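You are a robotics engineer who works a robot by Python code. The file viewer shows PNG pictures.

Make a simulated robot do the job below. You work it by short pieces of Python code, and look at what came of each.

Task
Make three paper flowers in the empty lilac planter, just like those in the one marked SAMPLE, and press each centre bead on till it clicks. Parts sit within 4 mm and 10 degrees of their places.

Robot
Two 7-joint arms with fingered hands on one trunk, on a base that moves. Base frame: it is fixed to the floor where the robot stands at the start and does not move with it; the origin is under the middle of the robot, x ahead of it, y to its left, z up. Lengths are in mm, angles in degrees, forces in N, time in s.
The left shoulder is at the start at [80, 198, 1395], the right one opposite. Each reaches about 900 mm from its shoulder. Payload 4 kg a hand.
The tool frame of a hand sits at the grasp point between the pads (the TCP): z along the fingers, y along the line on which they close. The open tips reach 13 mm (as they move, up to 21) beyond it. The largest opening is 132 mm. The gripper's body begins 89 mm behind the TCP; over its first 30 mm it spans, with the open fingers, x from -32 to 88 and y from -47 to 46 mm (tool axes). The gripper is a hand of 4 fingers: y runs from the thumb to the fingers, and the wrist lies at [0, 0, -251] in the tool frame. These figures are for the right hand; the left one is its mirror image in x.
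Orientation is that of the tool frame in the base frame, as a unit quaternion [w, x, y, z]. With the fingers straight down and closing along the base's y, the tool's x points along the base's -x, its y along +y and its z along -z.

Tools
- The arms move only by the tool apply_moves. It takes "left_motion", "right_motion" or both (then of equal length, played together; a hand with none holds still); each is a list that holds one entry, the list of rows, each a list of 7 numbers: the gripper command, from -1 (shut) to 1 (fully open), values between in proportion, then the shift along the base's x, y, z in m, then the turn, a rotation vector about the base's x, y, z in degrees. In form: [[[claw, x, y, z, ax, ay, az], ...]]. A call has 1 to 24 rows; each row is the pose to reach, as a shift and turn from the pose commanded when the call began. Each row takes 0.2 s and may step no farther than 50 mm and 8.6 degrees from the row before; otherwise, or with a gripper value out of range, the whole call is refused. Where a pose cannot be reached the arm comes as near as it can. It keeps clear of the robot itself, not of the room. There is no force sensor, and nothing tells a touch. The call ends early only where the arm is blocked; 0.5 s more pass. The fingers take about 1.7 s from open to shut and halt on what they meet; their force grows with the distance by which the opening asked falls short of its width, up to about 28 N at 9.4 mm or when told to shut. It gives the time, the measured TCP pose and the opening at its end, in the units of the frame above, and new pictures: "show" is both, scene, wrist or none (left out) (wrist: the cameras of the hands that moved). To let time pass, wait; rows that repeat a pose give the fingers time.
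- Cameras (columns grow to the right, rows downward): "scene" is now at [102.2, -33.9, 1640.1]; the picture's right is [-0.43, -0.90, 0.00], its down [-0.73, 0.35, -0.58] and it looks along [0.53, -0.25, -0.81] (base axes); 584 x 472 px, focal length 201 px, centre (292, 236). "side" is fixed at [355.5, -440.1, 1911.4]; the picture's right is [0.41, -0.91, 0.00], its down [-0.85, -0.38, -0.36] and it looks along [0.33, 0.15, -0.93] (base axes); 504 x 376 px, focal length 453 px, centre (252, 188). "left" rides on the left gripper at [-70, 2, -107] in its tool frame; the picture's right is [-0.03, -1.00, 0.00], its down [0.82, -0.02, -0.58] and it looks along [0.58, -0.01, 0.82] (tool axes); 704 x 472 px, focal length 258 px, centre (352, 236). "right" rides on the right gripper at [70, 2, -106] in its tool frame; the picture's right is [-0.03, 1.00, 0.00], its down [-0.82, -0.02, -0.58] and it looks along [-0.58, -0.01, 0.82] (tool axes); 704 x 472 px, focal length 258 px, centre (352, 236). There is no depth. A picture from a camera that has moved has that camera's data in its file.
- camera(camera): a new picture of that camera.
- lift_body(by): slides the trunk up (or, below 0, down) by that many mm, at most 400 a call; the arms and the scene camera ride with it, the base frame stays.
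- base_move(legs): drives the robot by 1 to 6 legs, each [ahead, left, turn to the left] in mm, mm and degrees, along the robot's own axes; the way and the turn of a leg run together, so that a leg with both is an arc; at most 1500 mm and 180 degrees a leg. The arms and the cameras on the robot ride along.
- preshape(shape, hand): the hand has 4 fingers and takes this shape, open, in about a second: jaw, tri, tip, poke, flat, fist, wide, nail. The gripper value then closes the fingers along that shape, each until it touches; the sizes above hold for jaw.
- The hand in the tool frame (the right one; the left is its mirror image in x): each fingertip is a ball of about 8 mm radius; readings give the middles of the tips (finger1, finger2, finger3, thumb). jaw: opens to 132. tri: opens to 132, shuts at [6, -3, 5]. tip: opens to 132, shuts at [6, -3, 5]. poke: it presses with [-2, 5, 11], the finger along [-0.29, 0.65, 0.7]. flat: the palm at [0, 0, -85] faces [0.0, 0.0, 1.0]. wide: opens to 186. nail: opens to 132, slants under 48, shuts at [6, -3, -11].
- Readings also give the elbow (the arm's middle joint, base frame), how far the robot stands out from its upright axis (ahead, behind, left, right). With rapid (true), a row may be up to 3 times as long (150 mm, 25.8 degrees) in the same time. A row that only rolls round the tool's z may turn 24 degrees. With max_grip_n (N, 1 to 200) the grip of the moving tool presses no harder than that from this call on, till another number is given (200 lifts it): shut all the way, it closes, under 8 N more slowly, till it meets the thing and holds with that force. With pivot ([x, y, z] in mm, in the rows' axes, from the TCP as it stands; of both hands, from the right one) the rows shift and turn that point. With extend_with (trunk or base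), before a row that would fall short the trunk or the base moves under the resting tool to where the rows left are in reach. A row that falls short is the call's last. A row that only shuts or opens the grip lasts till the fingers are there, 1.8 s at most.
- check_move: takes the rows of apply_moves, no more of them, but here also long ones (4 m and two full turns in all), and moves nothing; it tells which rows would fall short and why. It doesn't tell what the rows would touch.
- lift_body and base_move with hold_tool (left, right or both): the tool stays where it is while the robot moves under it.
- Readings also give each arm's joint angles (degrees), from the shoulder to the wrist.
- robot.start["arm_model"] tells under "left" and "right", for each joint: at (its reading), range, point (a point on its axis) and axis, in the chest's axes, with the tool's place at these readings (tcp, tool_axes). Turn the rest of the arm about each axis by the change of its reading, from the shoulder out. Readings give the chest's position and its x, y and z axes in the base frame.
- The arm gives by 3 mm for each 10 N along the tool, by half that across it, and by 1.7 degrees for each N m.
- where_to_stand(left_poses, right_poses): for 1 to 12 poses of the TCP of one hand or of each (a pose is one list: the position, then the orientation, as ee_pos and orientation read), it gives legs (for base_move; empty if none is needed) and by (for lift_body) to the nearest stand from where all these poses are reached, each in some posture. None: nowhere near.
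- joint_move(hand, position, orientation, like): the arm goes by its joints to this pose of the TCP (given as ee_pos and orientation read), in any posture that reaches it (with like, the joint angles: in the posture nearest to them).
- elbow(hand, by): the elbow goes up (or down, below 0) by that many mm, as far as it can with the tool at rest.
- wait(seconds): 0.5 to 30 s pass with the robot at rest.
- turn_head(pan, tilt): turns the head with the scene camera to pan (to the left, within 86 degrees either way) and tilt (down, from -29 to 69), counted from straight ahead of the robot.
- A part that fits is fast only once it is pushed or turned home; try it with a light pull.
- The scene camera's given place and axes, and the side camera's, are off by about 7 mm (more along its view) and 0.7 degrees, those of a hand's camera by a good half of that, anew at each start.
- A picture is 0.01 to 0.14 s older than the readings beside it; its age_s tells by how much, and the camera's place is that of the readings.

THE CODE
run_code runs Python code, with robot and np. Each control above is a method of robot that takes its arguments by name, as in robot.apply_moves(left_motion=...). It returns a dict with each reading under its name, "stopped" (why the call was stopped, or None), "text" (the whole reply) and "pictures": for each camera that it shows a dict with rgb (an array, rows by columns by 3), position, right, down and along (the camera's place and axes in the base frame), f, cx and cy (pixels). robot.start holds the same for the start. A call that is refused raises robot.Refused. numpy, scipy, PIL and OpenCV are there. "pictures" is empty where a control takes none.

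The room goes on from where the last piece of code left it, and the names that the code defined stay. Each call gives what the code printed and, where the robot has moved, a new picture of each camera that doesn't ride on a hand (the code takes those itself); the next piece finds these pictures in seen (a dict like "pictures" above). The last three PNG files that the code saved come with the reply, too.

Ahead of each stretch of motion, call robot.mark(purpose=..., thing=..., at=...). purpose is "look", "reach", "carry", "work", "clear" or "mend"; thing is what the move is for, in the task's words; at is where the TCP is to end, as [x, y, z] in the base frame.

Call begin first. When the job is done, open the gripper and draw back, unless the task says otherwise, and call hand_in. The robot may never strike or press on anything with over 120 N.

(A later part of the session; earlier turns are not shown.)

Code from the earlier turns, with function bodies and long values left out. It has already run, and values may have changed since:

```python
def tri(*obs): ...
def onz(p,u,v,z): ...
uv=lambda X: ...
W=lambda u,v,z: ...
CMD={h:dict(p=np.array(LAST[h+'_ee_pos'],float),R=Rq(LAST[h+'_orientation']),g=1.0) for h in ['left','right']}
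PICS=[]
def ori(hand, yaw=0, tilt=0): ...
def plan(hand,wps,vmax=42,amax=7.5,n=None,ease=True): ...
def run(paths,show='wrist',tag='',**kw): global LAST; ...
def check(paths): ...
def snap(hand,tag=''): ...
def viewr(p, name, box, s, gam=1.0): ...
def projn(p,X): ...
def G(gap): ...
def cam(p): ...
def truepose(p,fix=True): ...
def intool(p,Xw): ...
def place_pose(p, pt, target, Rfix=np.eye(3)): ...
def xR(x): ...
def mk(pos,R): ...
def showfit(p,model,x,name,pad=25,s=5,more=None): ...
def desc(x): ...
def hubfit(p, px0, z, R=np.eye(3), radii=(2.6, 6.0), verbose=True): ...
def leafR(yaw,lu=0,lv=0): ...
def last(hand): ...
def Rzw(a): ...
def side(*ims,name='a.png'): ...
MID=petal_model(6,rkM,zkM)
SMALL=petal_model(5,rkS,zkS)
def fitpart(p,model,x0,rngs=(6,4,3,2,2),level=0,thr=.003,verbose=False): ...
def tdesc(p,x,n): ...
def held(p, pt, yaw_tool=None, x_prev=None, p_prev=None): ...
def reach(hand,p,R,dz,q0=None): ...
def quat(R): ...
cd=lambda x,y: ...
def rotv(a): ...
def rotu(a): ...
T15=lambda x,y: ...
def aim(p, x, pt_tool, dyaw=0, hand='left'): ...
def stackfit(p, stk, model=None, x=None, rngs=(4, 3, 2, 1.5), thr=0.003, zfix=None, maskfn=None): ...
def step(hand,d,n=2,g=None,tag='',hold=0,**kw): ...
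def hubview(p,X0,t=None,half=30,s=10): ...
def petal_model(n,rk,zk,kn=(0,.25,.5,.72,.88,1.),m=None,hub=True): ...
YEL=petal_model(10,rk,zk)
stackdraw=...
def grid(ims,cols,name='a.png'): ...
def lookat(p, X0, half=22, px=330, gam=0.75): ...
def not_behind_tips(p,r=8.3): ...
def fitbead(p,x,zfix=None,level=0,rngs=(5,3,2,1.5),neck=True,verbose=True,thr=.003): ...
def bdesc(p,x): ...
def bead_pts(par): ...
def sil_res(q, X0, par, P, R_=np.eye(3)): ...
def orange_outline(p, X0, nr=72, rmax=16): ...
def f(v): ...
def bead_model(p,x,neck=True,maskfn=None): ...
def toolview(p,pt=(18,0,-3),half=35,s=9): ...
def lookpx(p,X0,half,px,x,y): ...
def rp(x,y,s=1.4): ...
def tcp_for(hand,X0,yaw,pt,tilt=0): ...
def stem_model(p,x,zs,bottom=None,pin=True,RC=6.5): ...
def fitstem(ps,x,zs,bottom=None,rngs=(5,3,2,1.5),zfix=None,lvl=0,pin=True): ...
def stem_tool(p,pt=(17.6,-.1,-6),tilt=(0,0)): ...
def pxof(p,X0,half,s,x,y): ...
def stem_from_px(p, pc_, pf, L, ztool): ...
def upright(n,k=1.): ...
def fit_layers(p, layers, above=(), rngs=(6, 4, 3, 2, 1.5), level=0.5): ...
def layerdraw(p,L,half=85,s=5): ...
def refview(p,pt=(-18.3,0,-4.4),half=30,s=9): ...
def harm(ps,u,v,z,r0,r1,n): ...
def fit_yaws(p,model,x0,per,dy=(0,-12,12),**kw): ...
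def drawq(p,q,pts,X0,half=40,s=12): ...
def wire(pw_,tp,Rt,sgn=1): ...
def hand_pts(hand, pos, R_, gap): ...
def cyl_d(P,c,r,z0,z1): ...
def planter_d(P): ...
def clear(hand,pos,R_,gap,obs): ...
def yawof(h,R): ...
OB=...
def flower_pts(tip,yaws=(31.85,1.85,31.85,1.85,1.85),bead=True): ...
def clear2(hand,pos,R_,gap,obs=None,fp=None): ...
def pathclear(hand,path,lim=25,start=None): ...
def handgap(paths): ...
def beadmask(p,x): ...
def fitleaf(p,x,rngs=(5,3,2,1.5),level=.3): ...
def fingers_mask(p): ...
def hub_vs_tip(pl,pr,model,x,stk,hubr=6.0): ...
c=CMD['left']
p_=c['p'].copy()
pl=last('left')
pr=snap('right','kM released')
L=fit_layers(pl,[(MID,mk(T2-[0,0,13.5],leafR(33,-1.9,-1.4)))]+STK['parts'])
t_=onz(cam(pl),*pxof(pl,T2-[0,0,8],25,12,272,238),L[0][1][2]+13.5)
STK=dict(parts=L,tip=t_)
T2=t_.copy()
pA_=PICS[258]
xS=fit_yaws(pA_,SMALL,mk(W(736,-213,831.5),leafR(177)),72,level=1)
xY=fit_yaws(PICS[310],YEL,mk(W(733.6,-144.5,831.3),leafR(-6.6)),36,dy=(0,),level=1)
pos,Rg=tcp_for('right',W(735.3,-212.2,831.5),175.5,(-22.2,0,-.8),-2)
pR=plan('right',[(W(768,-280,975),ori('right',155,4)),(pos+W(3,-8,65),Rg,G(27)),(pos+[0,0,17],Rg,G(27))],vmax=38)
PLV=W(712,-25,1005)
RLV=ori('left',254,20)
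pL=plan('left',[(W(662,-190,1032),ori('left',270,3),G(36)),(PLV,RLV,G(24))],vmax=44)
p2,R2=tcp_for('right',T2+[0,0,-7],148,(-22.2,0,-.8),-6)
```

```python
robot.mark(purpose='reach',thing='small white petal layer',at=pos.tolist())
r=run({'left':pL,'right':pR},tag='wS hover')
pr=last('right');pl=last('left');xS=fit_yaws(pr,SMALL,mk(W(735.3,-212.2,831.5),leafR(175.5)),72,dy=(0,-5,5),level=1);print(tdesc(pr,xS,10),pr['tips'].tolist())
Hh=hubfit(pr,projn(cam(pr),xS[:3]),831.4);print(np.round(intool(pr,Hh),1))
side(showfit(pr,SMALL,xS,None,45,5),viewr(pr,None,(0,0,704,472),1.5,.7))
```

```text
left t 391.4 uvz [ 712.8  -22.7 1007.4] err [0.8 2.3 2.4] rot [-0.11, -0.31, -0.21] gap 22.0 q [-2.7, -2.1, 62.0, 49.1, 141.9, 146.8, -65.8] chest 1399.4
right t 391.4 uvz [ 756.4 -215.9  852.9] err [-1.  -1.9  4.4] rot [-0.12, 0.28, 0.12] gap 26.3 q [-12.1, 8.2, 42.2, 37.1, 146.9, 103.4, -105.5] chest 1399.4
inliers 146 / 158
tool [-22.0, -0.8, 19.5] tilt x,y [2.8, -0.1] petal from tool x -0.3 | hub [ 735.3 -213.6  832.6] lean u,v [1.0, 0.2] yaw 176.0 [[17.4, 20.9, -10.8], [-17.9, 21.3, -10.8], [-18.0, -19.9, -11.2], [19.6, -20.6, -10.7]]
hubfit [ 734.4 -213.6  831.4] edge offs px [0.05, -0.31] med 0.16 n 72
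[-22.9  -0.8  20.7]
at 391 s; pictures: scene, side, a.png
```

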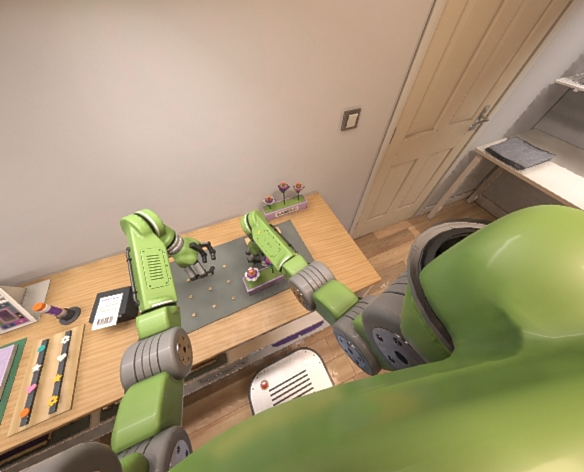

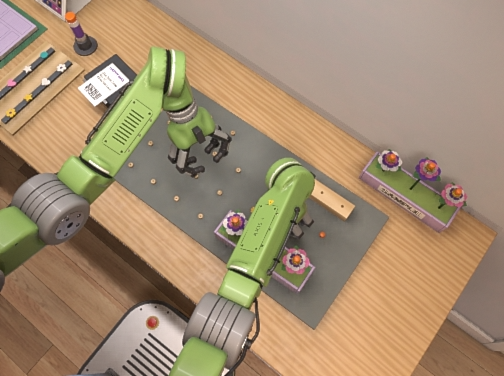

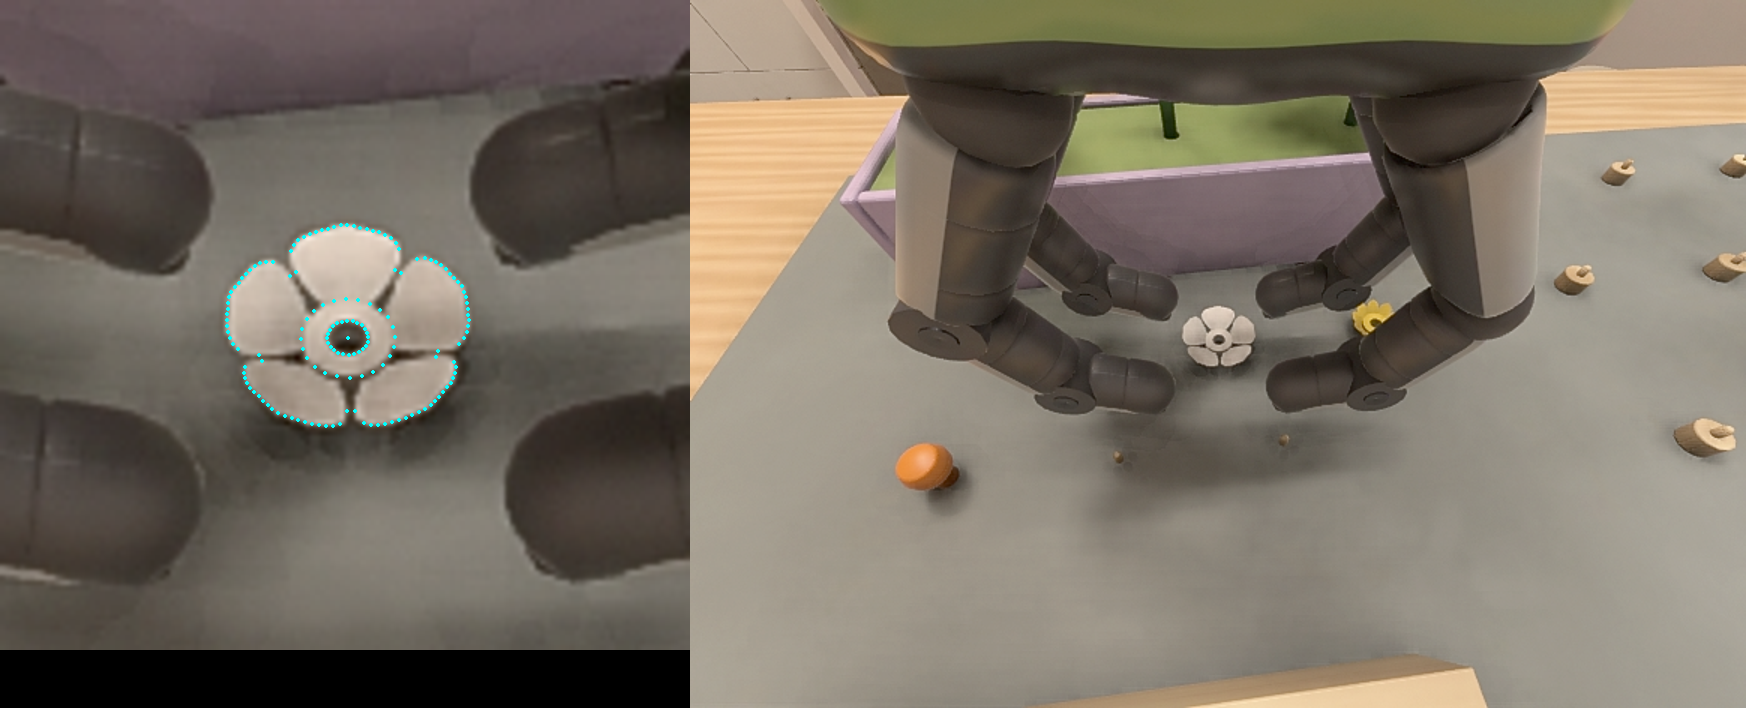

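```python
xS0=xS.copy();xS0[:3]=(xS[:3]+Hh)/2
pos,Rg=aim(pr,xS0,(-22.4,0,-.5),0,'right');print(uv(pos-CMD['right']['p']))
r=run({'right':plan('right',[(pos+[0,0,11],Rg,G(28)),(pos,Rg,G(28))],n=3,ease=False)},tag='wS down')
pr=last('right');pl=snap('left','wS down');xS=fitpart(pr,SMALL,xS0,level=1);print(tdesc(pr,xS,10),pr['tips'].tolist())
Hh=hubfit(pr,projn(cam(pr),xS[:3]),831.4);print(np.round(intool(pr,Hh),1))
tp,Rt=truepose(pr);q=cam(pr);Mb=[]
for tpz in pr['tips']:
    c_=tp+Rt@tpz;d=c_-q['position'];d/=np.linalg.norm(d);e1=np.cross(d,[0,0,1.]);e1/=np.linalg.norm(e1);e2=np.cross(d,e1);a=np.linspace(0,2*np.pi,24,endpoint=False);Mb.append(c_+8*(np.outer(np.cos(a),e1)+np.outer(np.sin(a),e2)))
side(showfit(pr,SMALL,xS,None,20,5,more=np.vstack(Mb)),lookat(pl,xS[:3]+[0,0,5],35,700))
```

```text
[  0.7   0.6 -20.6]
right t 392.6 uvz [ 758.4 -214.9  831.4] err [ 0.3 -1.6  3.5] rot [-0.12, 0.28, 0.25] gap 27.1 q [-12.0, 11.0, 37.6, 35.4, 149.0, 98.7, -103.4] chest 1399.5
tool [-23.8, -0.6, -1.8] tilt x,y [3.0, 0.1] petal from tool x -0.3 | hub [ 734.1 -211.9  832.2] lean u,v [1.1, 0.0] yaw 176.1 [[17.9, 22.1, -11.1], [-17.9, 21.3, -10.8], [-18.0, -19.9, -11.2], [18.2, -22.2, -10.7]]
hubfit [ 733.3 -211.8  831.4] edge offs px [0.03, -0.36] med 0.07 n 72
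[-24.6  -0.6  -1.1]
at 393 s; pictures: scene, side, a.png
```

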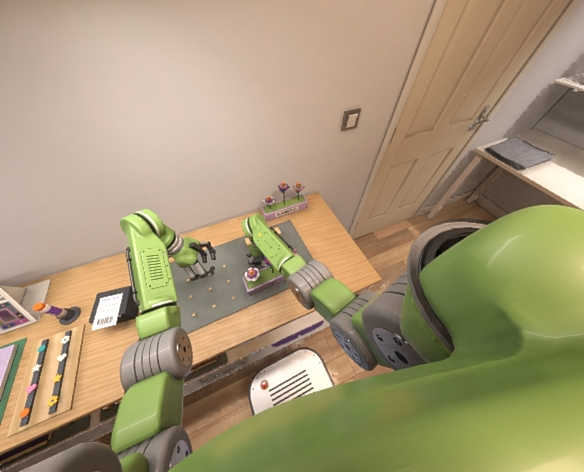

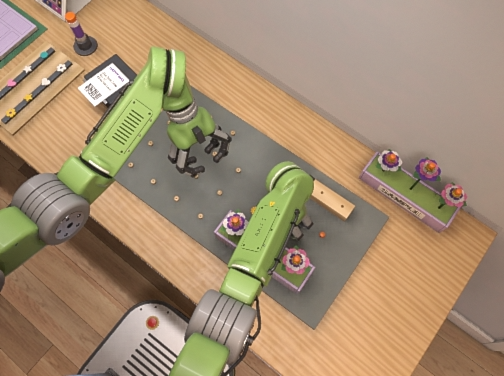

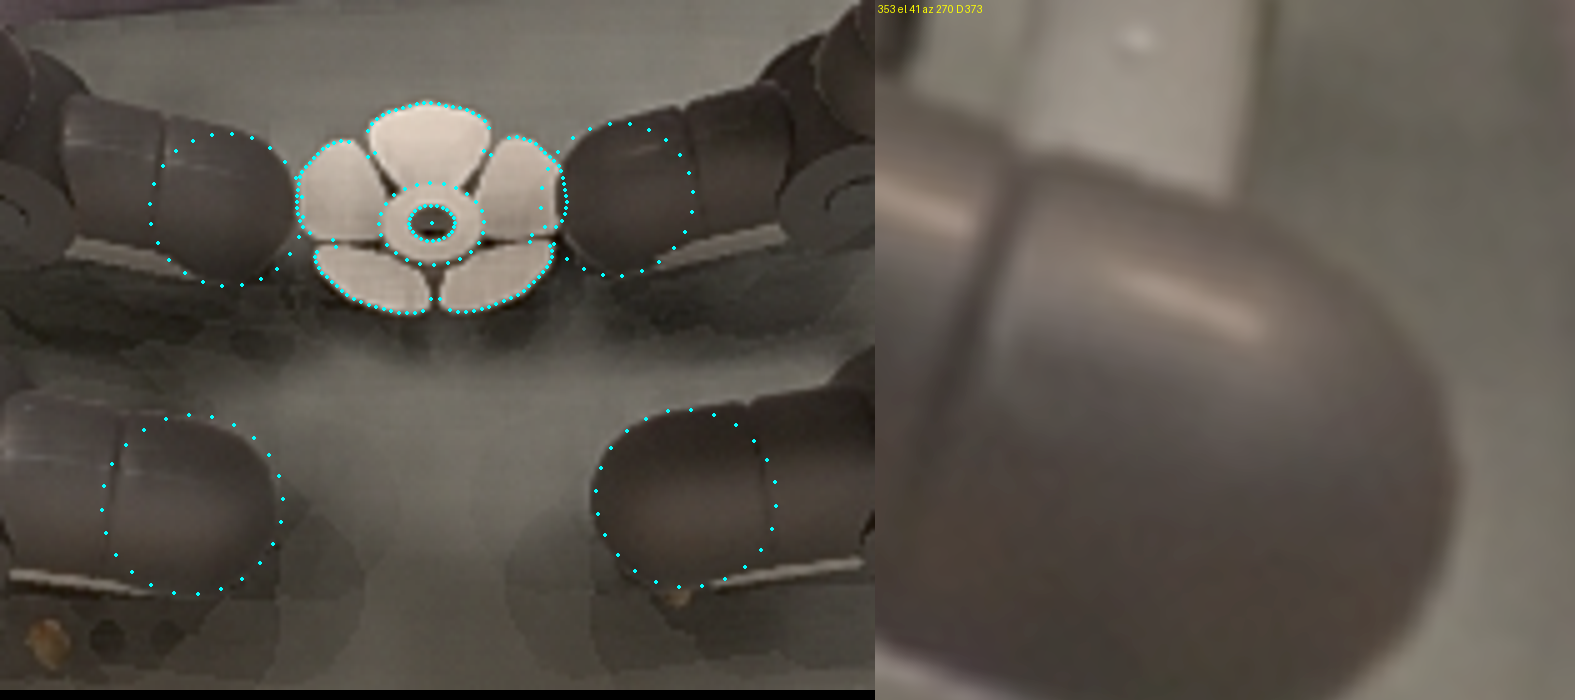

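```python
xS0=xS.copy();xS0[:3]=(xS[:3]+Hh)/2
pos,Rg=aim(pr,xS0,(-22.6,-.4,-1.2),0,'right');print(uv(pos-CMD['right']['p']))
r=run({'right':[(pos,Rg,G(28))]+[(pos,Rg,G(12))]*4},tag='wS close',max_grip_n=1.6)
pr=last('right')
def fitsmall(p,x,level=.2,rngs=(4,3,2,1.5),ymax=11.5,model=SMALL):
    for rng in rngs:
        tp,Rt=truepose(p);M=(model[0]@xR(x).T+x[:3]-tp)@Rt;k=np.abs(M[:,1]-intool(p,x[:3])[1])<ymax
        x=fitpart(p,(model[0][k],model[1][k]),x,rngs=(rng,),level=level)
    return x
xS=fitsmall(pr,xS0);print(tdesc(pr,xS,10),pr['tips'].tolist())
side(showfit(pr,SMALL,xS,None,40,6),toolview(PICS[239],(14,0,-1),65,6))
```

```text
[-1.5  0.3  0.2]
right t 398.4 uvz [ 757.1 -215.   832.1] err [ 0.5 -2.   4. ] rot [-0.12, 0.28, 0.12] gap 18.3 q [-12.1, 10.6, 37.9, 35.7, 148.9, 99.1, -103.5] chest 1399.5
tool [-21.9, -0.1, -0.6] tilt x,y [3.2, 0.1] petal from tool x 0.2 | hub [ 735.  -211.7  832.7] lean u,v [1.3, 0.0] yaw 175.7 [[18.3, 13.8, -11.4], [-19.3, 17.5, -9.7], [-17.6, -19.2, -9.5], [19.2, -16.8, -10.9]]
at 399 s; pictures: scene, side, a.png
```

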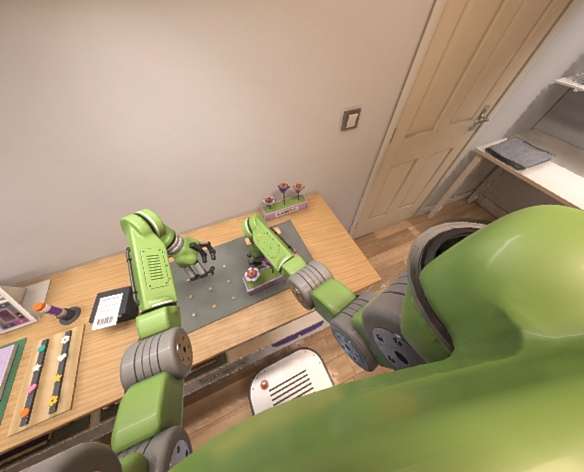

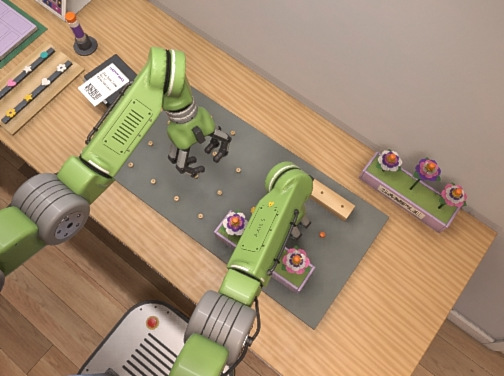

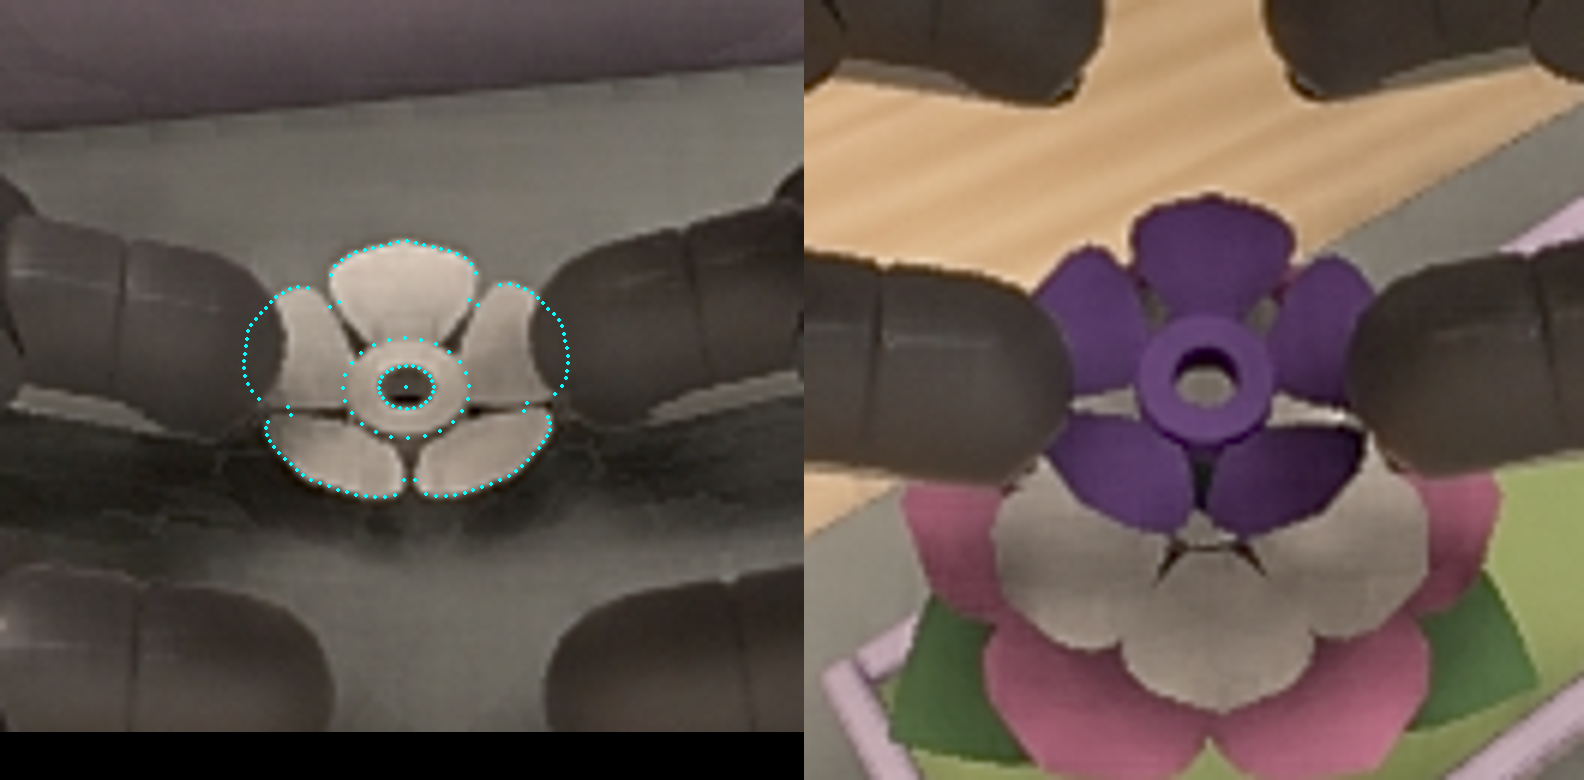

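```python
c=CMD['right'];p0=pr;x0=xS
robot.mark(purpose='carry',thing='small white petal layer',at=(T2-[0,0,7]).tolist())
r=run({'right':[(c['p']+[0,0,z],c['R'],c['g']) for z in(2,5,10)]},tag='wS lift')
pr=last('right');xS=fitsmall(pr,held(pr,None,x_prev=x0,p_prev=p0));print(tdesc(pr,xS,10),pr['tips'].tolist())
side(showfit(pr,SMALL,xS,None,40,6))
```

```text
right t 400.0 uvz [ 757.5 -213.2  841.4] err [ 0.9 -0.2  3.3] rot [-0.13, 0.16, 0.12] gap 18.2 q [-12.2, 9.6, 39.8, 36.4, 148.0, 101.1, -104.3] chest 1399.5
tool [-23.3, -0.3, 1.3] tilt x,y [2.4, 0.4] petal from tool x -0.5 | hub [ 733.9 -212.   840.9] lean u,v [0.4, -0.2] yaw 176.2 [[18.3, 13.8, -11.4], [-19.3, 17.5, -9.7], [-17.6, -19.2, -9.5], [19.2, -16.8, -10.9]]
at 400 s; pictures: scene, side, a.png
```

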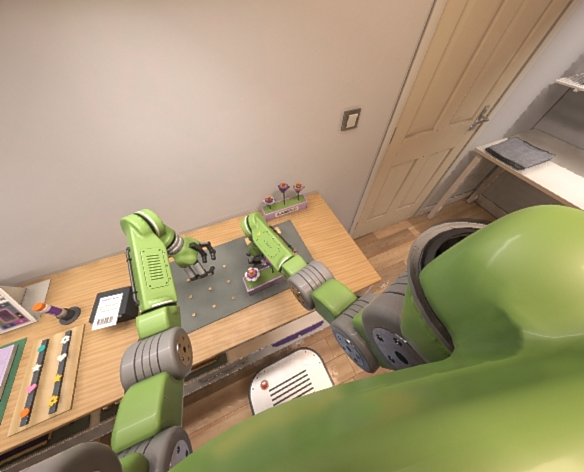

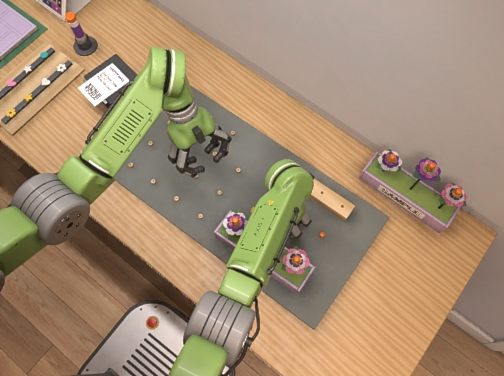

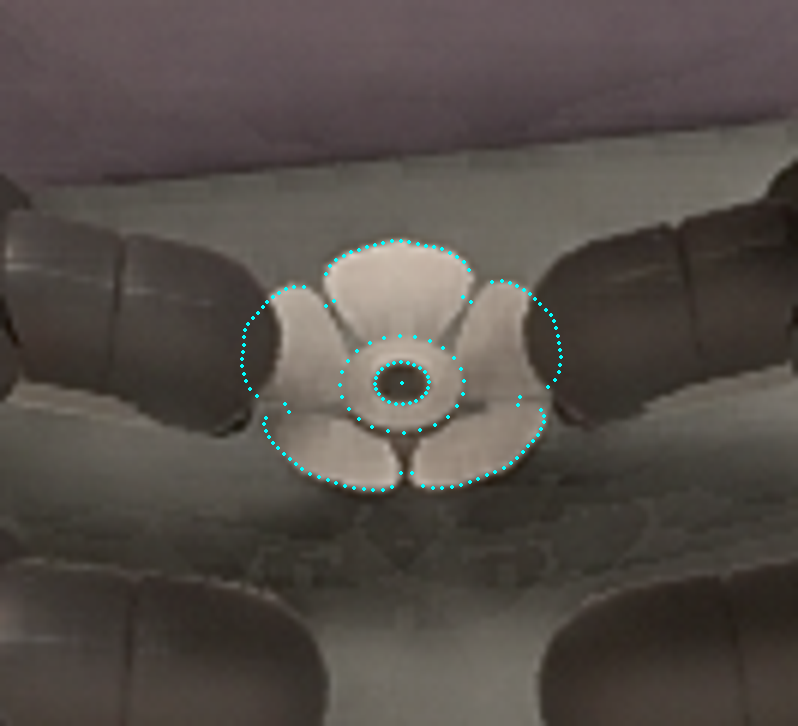

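```python
c=CMD['right'];p0=pr;tp,Rt=truepose(pr);xS[:3]=tp+Rt@np.array([-22.5,-.2,.3]);x0=xS
pos,Rg=place_pose(pr,xS[:3],T2+[0,0,13],leafR(147.3,-1.2,-.8)@xR(xS).T)
path=plan('right',[(c['p']+W(2,-2,60),None),(c['p']+W(-2,-15,150),ori('right',160,-1)),(pos+W(48,0,10),Rg),(pos+W(10,0,7),Rg),(pos,Rg)],vmax=36)
pathclear('right',path);handgap({'right':path});print([np.round(uv(a[0])).tolist() for a in path])
r=run({'right':path},tag='wS over')
pr=last('right');pl=snap('left','wS over');xS=fitsmall(pr,held(pr,None,x_prev=x0,p_prev=p0));print(tdesc(pr,xS,10),pr['tips'].tolist())
t=stackfit(pr,STK,SMALL,xS)
side(stackdraw(pr,STK,t,(SMALL,xS),65,6),lookat(pl,T2,35,750))
```

```text
right {'y2': (21.1, 0.25), 'stem2': (8.6, 9), 'lv2': (18.5, 9), 'pin1': (13.9, 0.25), 'pin2': (19.6, 0.25)}
hand gap [109, 110, 100, 94, 99, 110, 123, 131, 132]
[[758.0, -213.0, 858.0], [758.0, -215.0, 891.0], [759.0, -218.0, 925.0], [757.0, -223.0, 960.0], [754.0, -228.0, 989.0], [742.0, -235.0, 1015.0], [720.0, -242.0, 1028.0], [686.0, -242.0, 1025.0], [674.0, -242.0, 1018.0]]
right t 405.2 uvz [ 673.1 -242.6 1020.2] err [-0.4 -1.1  2.2] rot [0.27, -0.13, 0.08] gap 17.9 q [-11.0, -23.7, 80.3, 56.6, 123.1, 142.5, -101.5] chest 1399.5
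tool [-23.8, -0.3, 1.9] tilt x,y [1.7, 0.6] petal from tool x 0.7 | hub [ 654.1 -230.4 1017.1] lean u,v [-2.2, -0.9] yaw 146.1 [[18.3, 13.8, -11.4], [-19.3, 17.5, -9.7], [-17.6, -19.2, -9.5], [19.2, -16.8, -10.9]]
  stack right tip [653.55, -229.92, 1008.84] inl 121 / 264 tip-hub [-0.5, 0.51, -8.29]
at 406 s; pictures: scene, side, a.png
```

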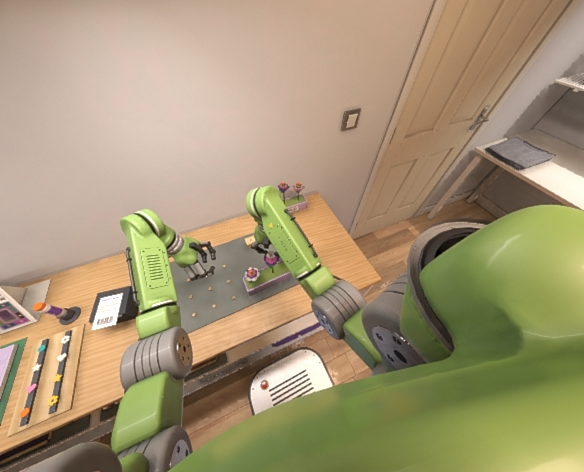

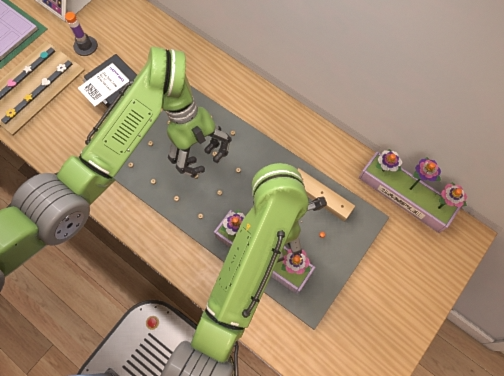

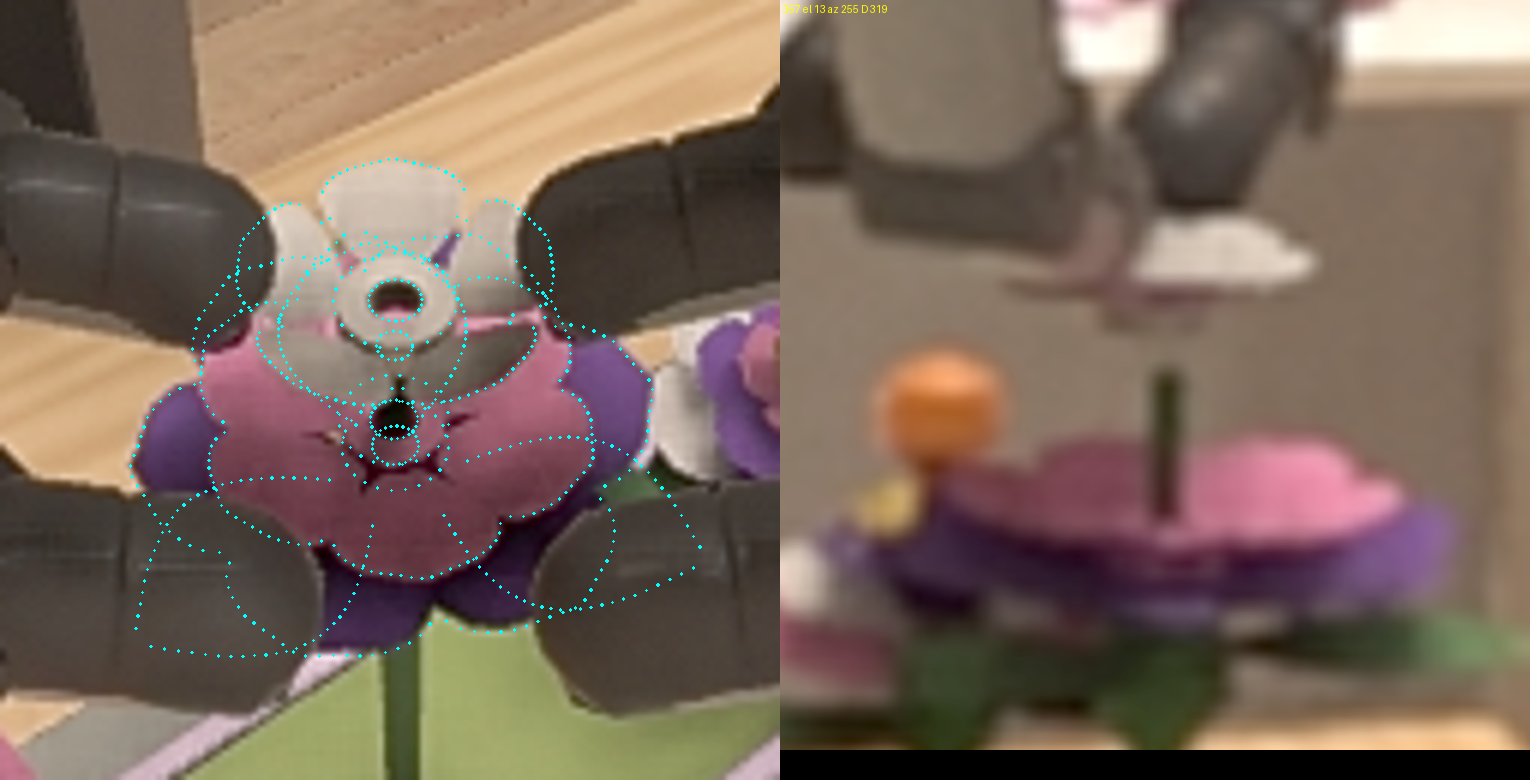

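```python
p0=pr;x0=xS
pos,Rg=place_pose(pr,xS[:3],xS[:3]+W(-1.3,1.0,-3),Rzw(.8))
r=run({'right':plan('right',[(pos,Rg)],n=1)},tag='wS near')
pr=last('right');pl=snap('left','wS near');xS=fitsmall(pr,held(pr,None,x_prev=x0,p_prev=p0));print(tdesc(pr,xS,10),pr['tips'].tolist())
t=stackfit(pr,STK,SMALL,xS,maskfn=None)
side(hubview(pr,xS[:3],t,28,13),lookat(pl,T2,25,750))
```

```text
right t 408.9 uvz [ 672.7 -240.9 1017. ] err [ 0.3 -0.7  2. ] rot [0.3, -0.01, 0.05] gap 17.9 q [-11.2, -23.6, 79.8, 56.8, 123.5, 142.0, -101.5] chest 1399.5
tool [-24.3, -0.4, 2.6] tilt x,y [2.3, 0.4] petal from tool x 0.0 | hub [ 652.9 -227.3 1013.4] lean u,v [-1.5, -1.2] yaw 147.6 [[18.3, 13.8, -11.4], [-19.3, 17.5, -9.7], [-17.6, -19.2, -9.5], [19.2, -16.8, -10.9]]
  stack right tip [653.89, -229.3, 1009.53] inl 114 / 268 tip-hub [0.98, -1.96, -3.82]
at 409 s; pictures: scene, side, a.png
```

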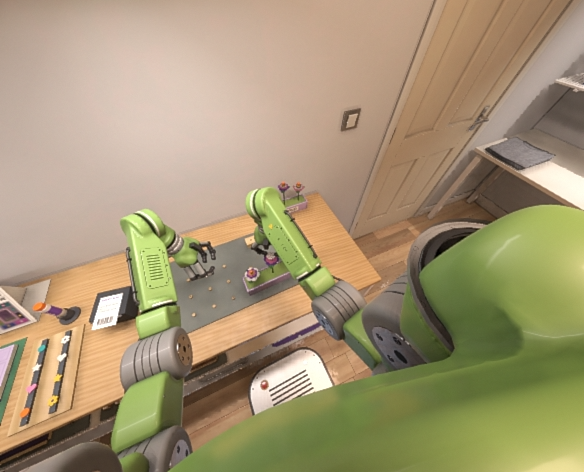

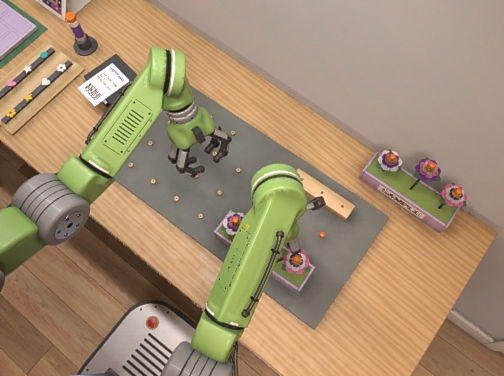

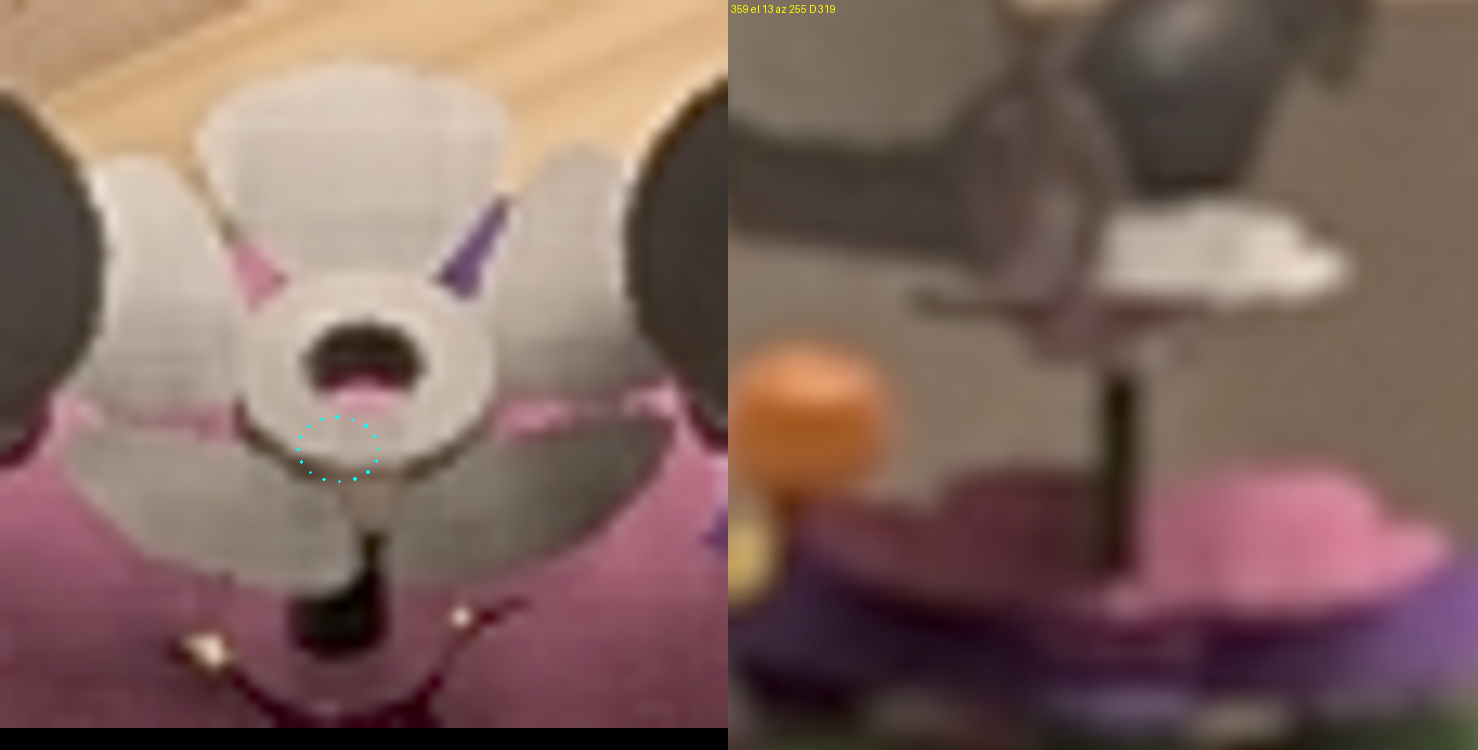

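```python
p0=pr;x0=xS
r=step('right',W(-1.1,-.7,-2.2),n=1,tag='wS near2')
pr=last('right');pl=snap('left','wS near2');xS=fitsmall(pr,held(pr,None,x_prev=x0,p_prev=p0));print(tdesc(pr,xS,10),pr['tips'].tolist())
t=stackfit(pr,STK,SMALL,xS,maskfn=None)
side(hubview(pr,xS[:3],t,28,13),lookat(pl,T2,25,750))
```

```text
right t 412.1 uvz [ 672.4 -240.7 1014.4] err [1.1 0.2 1.6] rot [0.3, -0.01, 0.05] gap 17.9 q [-11.2, -23.9, 79.6, 57.2, 123.7, 141.7, -101.4] chest 1399.5
tool [-24.0, -0.4, 2.2] tilt x,y [1.7, 0.6] petal from tool x -0.4 | hub [ 652.7 -228.1 1013.2] lean u,v [-2.1, -1.2] yaw 147.9 [[18.3, 13.8, -11.4], [-19.3, 17.5, -9.7], [-17.6, -19.2, -9.5], [19.2, -16.8, -10.9]]
  stack right tip [654.35, -229.16, 1010.51] inl 104 / 265 tip-hub [1.68, -1.01, -2.73]
at 413 s; pictures: scene, side, a.png
```

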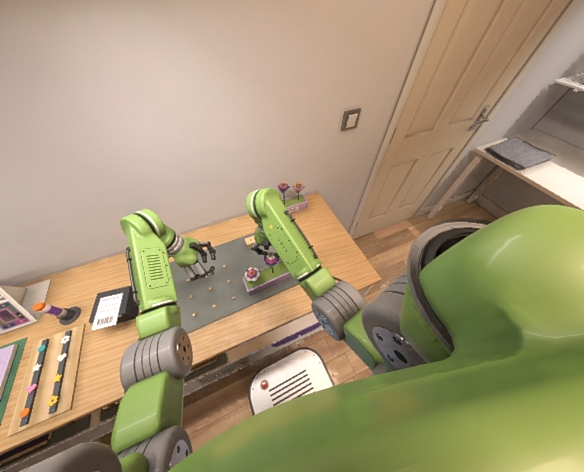

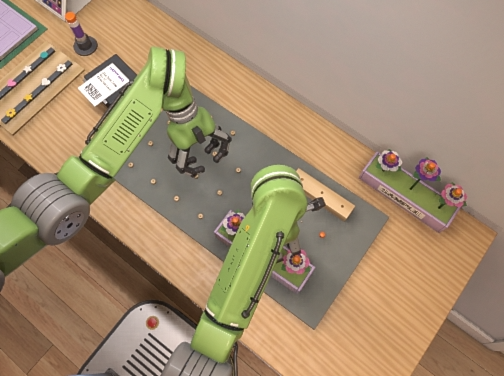

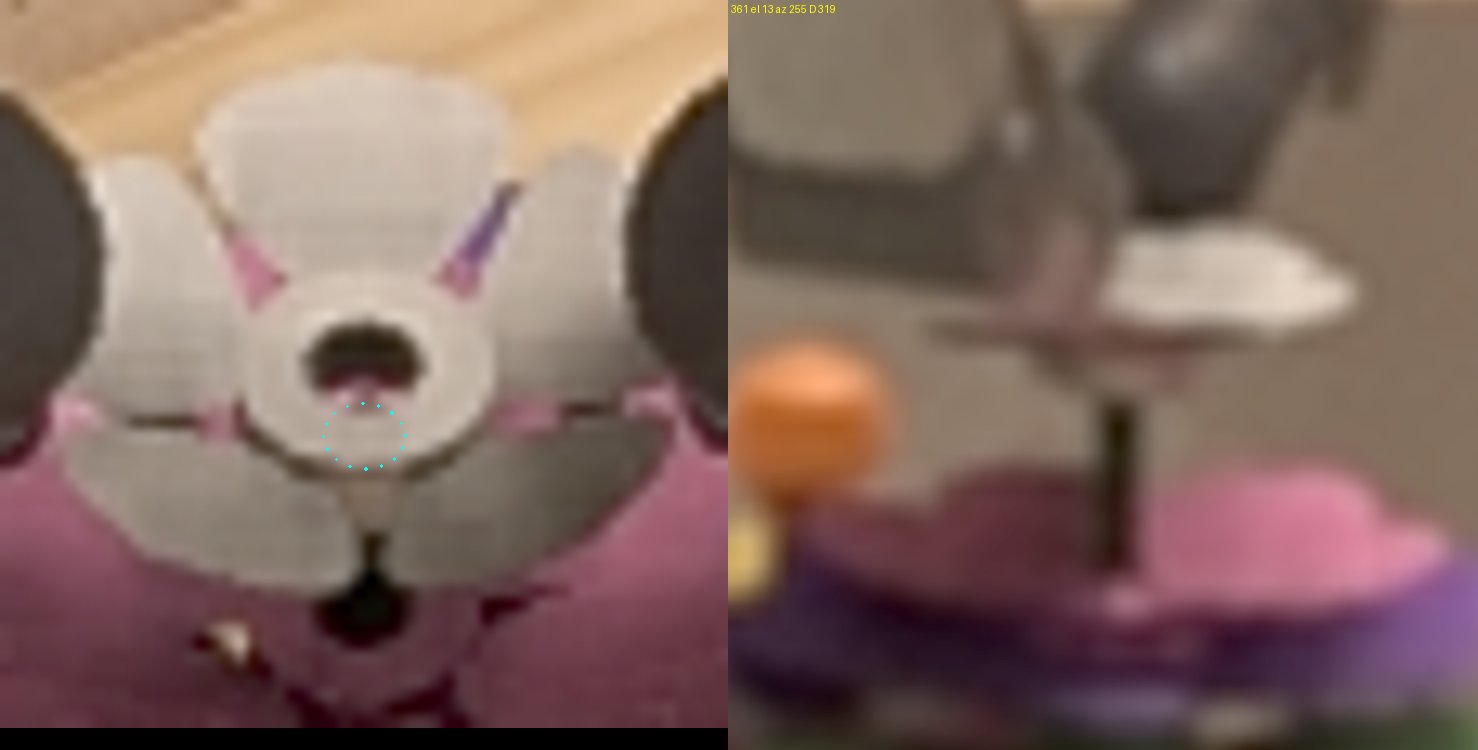

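```python
p0=pr;x0=xS;c=CMD['right']
r=run({'right':[(c['p']+W(du,dv,-z),c['R'],c['g']) for du,dv,z in((0,0,3),(.1,.1,6.5),(.3,.2,10),(.4,.3,12.3))]},tag='wS low')
pr=last('right');pl=snap('left','wS low');xS=fitsmall(pr,held(pr,None,x_prev=x0,p_prev=p0));print(tdesc(pr,xS,10),pr['tips'].tolist())
side(hubview(pr,xS[:3],None,40,9),lookat(pl,T2-[0,0,5],25,750))
```

```text
right t 415.9 uvz [ 671.7 -241.6 1003.7] err [-0.1 -1.   3.2] rot [0.3, -0.01, 0.05] gap 17.9 q [-11.2, -23.4, 77.1, 58.1, 125.3, 139.6, -99.8] chest 1399.5
tool [-23.1, -0.3, 1.1] tilt x,y [1.6, 1.0] petal from tool x -0.5 | hub [ 653.1 -229.  1001.9] lean u,v [-2.3, -1.3] yaw 148.1 [[18.3, 13.8, -11.4], [-19.3, 17.5, -9.7], [-17.6, -19.2, -9.5], [19.2, -16.8, -10.9]]
at 416 s; pictures: scene, side, a.png
```

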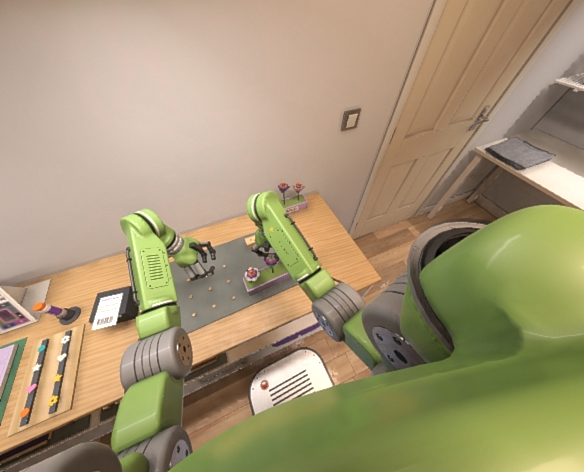

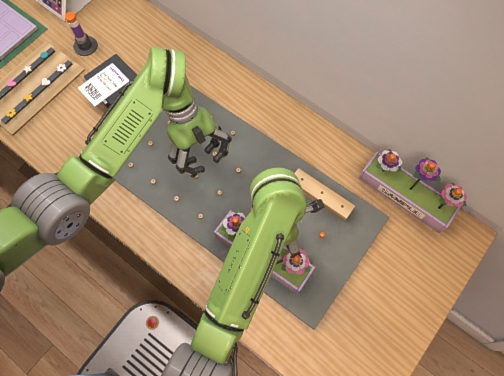

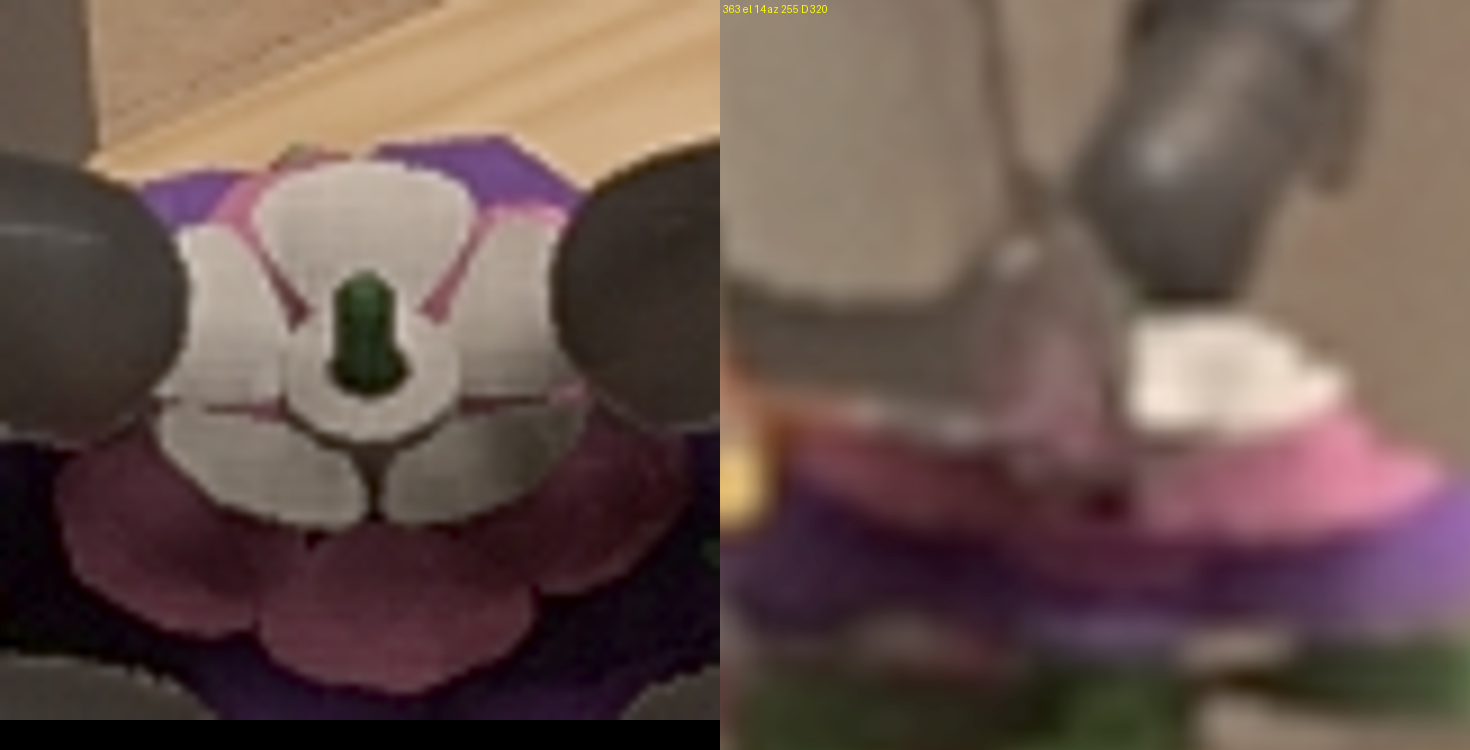

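```python
c=CMD['right'];p_=c['p'].copy();robot.mark(purpose='clear',thing='small white petal layer',at=(p_+[0,0,22]).tolist())
r=run({'right':[(p_+[0,0,-.7],c['R'],G(25)),(p_+[0,0,-.5],c['R'],G(32)),(p_+[0,0,3],c['R'],G(32)),(p_+[0,0,12],c['R'],G(32)),(p_+[0,0,22],c['R'],G(32))]},tag='wS released',max_grip_n=200)
pr=last('right');pl=snap('left','wS released')
L=fit_layers(pr,[(SMALL,mk(T2-W(1,0,9.7),leafR(148,-1.9,-1.4)))]+[(m_,mk(x_[:3]-W(1,0,0),xR(x_))) for m_,x_ in STK['parts']])
side(hubview(pr,T2-[0,0,6],None,25,12),layerdraw(pr,L,60,5),lookat(pl,T2-[0,0,10],40,700))
```

```text
right t 419.0 uvz [ 672.9 -241.1 1025.8] err [ 1.2 -0.5  3.3] rot [0.04, -0.03, 0.04] gap 29.6 q [-11.2, -23.9, 81.6, 56.0, 122.3, 143.5, -102.9] chest 1399.5
   110 hub [ 653.7 -230.5 1001.1] lean u,v [-0.6, -2.4] yaw 147.4
   128 hub [ 653.5 -229.7  995.9] lean u,v [-0.9, -2.0] yaw 33.9
   101 hub [ 653.2 -229.1  990.8] lean u,v [-1.4, -2.0] yaw 5.8
   13 hub [ 654.2 -229.9  987.6] lean u,v [-1.8, -1.5] yaw 34.4
at 419 s; pictures: scene, side, a.png
```

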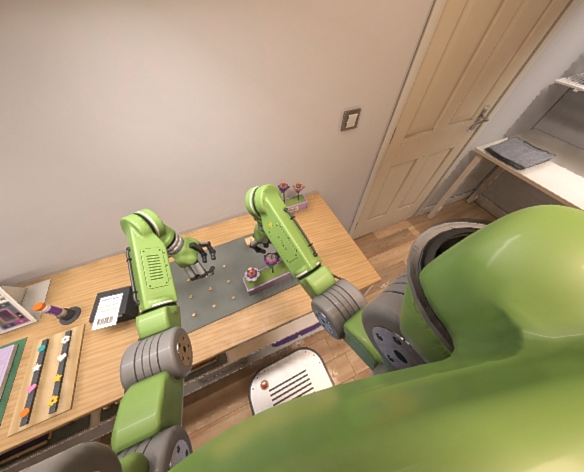

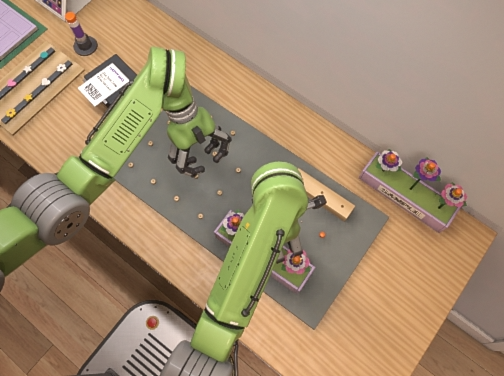

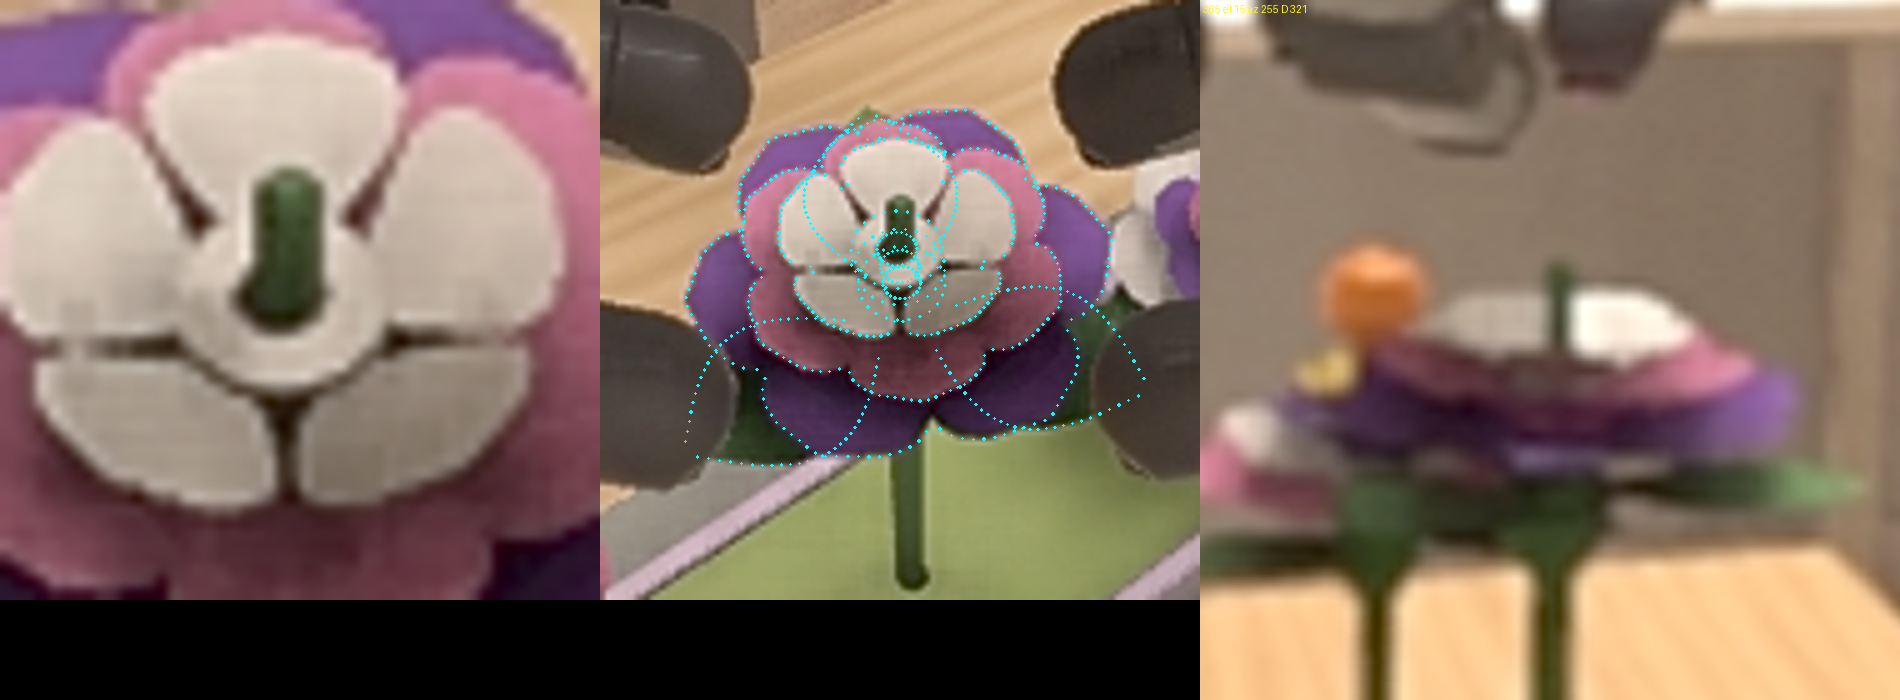

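```python
t_=onz(cam(pr),*pxof(pr,T2-[0,0,6],25,12,288,202),L[0][1][2]+9.0);print(uv(t_),uv(t_-L[0][1][:3]))
for dz in(8,9,10): print(dz,uv(onz(cam(pr),*pxof(pr,T2-[0,0,6],25,12,288,202),L[0][1][2]+dz)-L[0][1][:3]))
print('tri',uv(tri((cam(pr),*pxof(pr,T2-[0,0,6],25,12,288,202)),(cam(pl),*lookpx(pl,T2-[0,0,10],40,700,359,277)))[0]))
STK=dict(parts=L,tip=t_);T2=t_.copy();OB.pop('y2');OB['lv2']=(T2*[1,1,0],36,982,1003)
pos,Rg=tcp_for('right',W(733.8,-144.5,831.3),173.5,(-18.2,0,-3.8),0);print(uv(pos),reach('right',pos,Rg,0),{k:v for k,v in clear2('right',pos,Rg,24).items() if v<35})
pR=plan('right',[(W(715,-228,1026),ori('right',153,0),G(28)),(W(752,-180,975),ori('right',168,0),G(25)),(pos+W(3,-5,62),Rg,G(24)),(pos+[0,0,18],Rg,G(24))],vmax=38)
pathclear('right',pR);handgap({'right':pR});r=check({'right':pR})
```

```text
[ 653.8 -230.3 1010.1] [0.1 0.1 9. ]
8 [-0.5  0.6  8. ]
9 [0.1 0.1 9. ]
10 [ 0.7 -0.3 10. ]
tri [ 653.6 -229.6 1007.6]
[ 751.9 -146.6  827.5] (0.0, [-19.0, 19.0, 31.0, 31.0, 150.0, 97.0, -93.0]) {'pin1': 11.0, 'planter': 23.8, 'f1': 34.8}
right {'stem2': (15.9, 0.5), 'lv2': (19.0, 2.75), 'pin1': (24.9, 8)}
hand gap [115, 96, 64, 42, 43, 49, 44, 47]
8 rows: every row is in reach
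right fingertips at the last pose, as now bent (base frame): [[710.0, -342.0, 859.0], [676.0, -330.0, 860.0], [692.0, -285.0, 860.0], [727.0, -297.0, 860.0]]
at 419 s; pictures: scene, side
```

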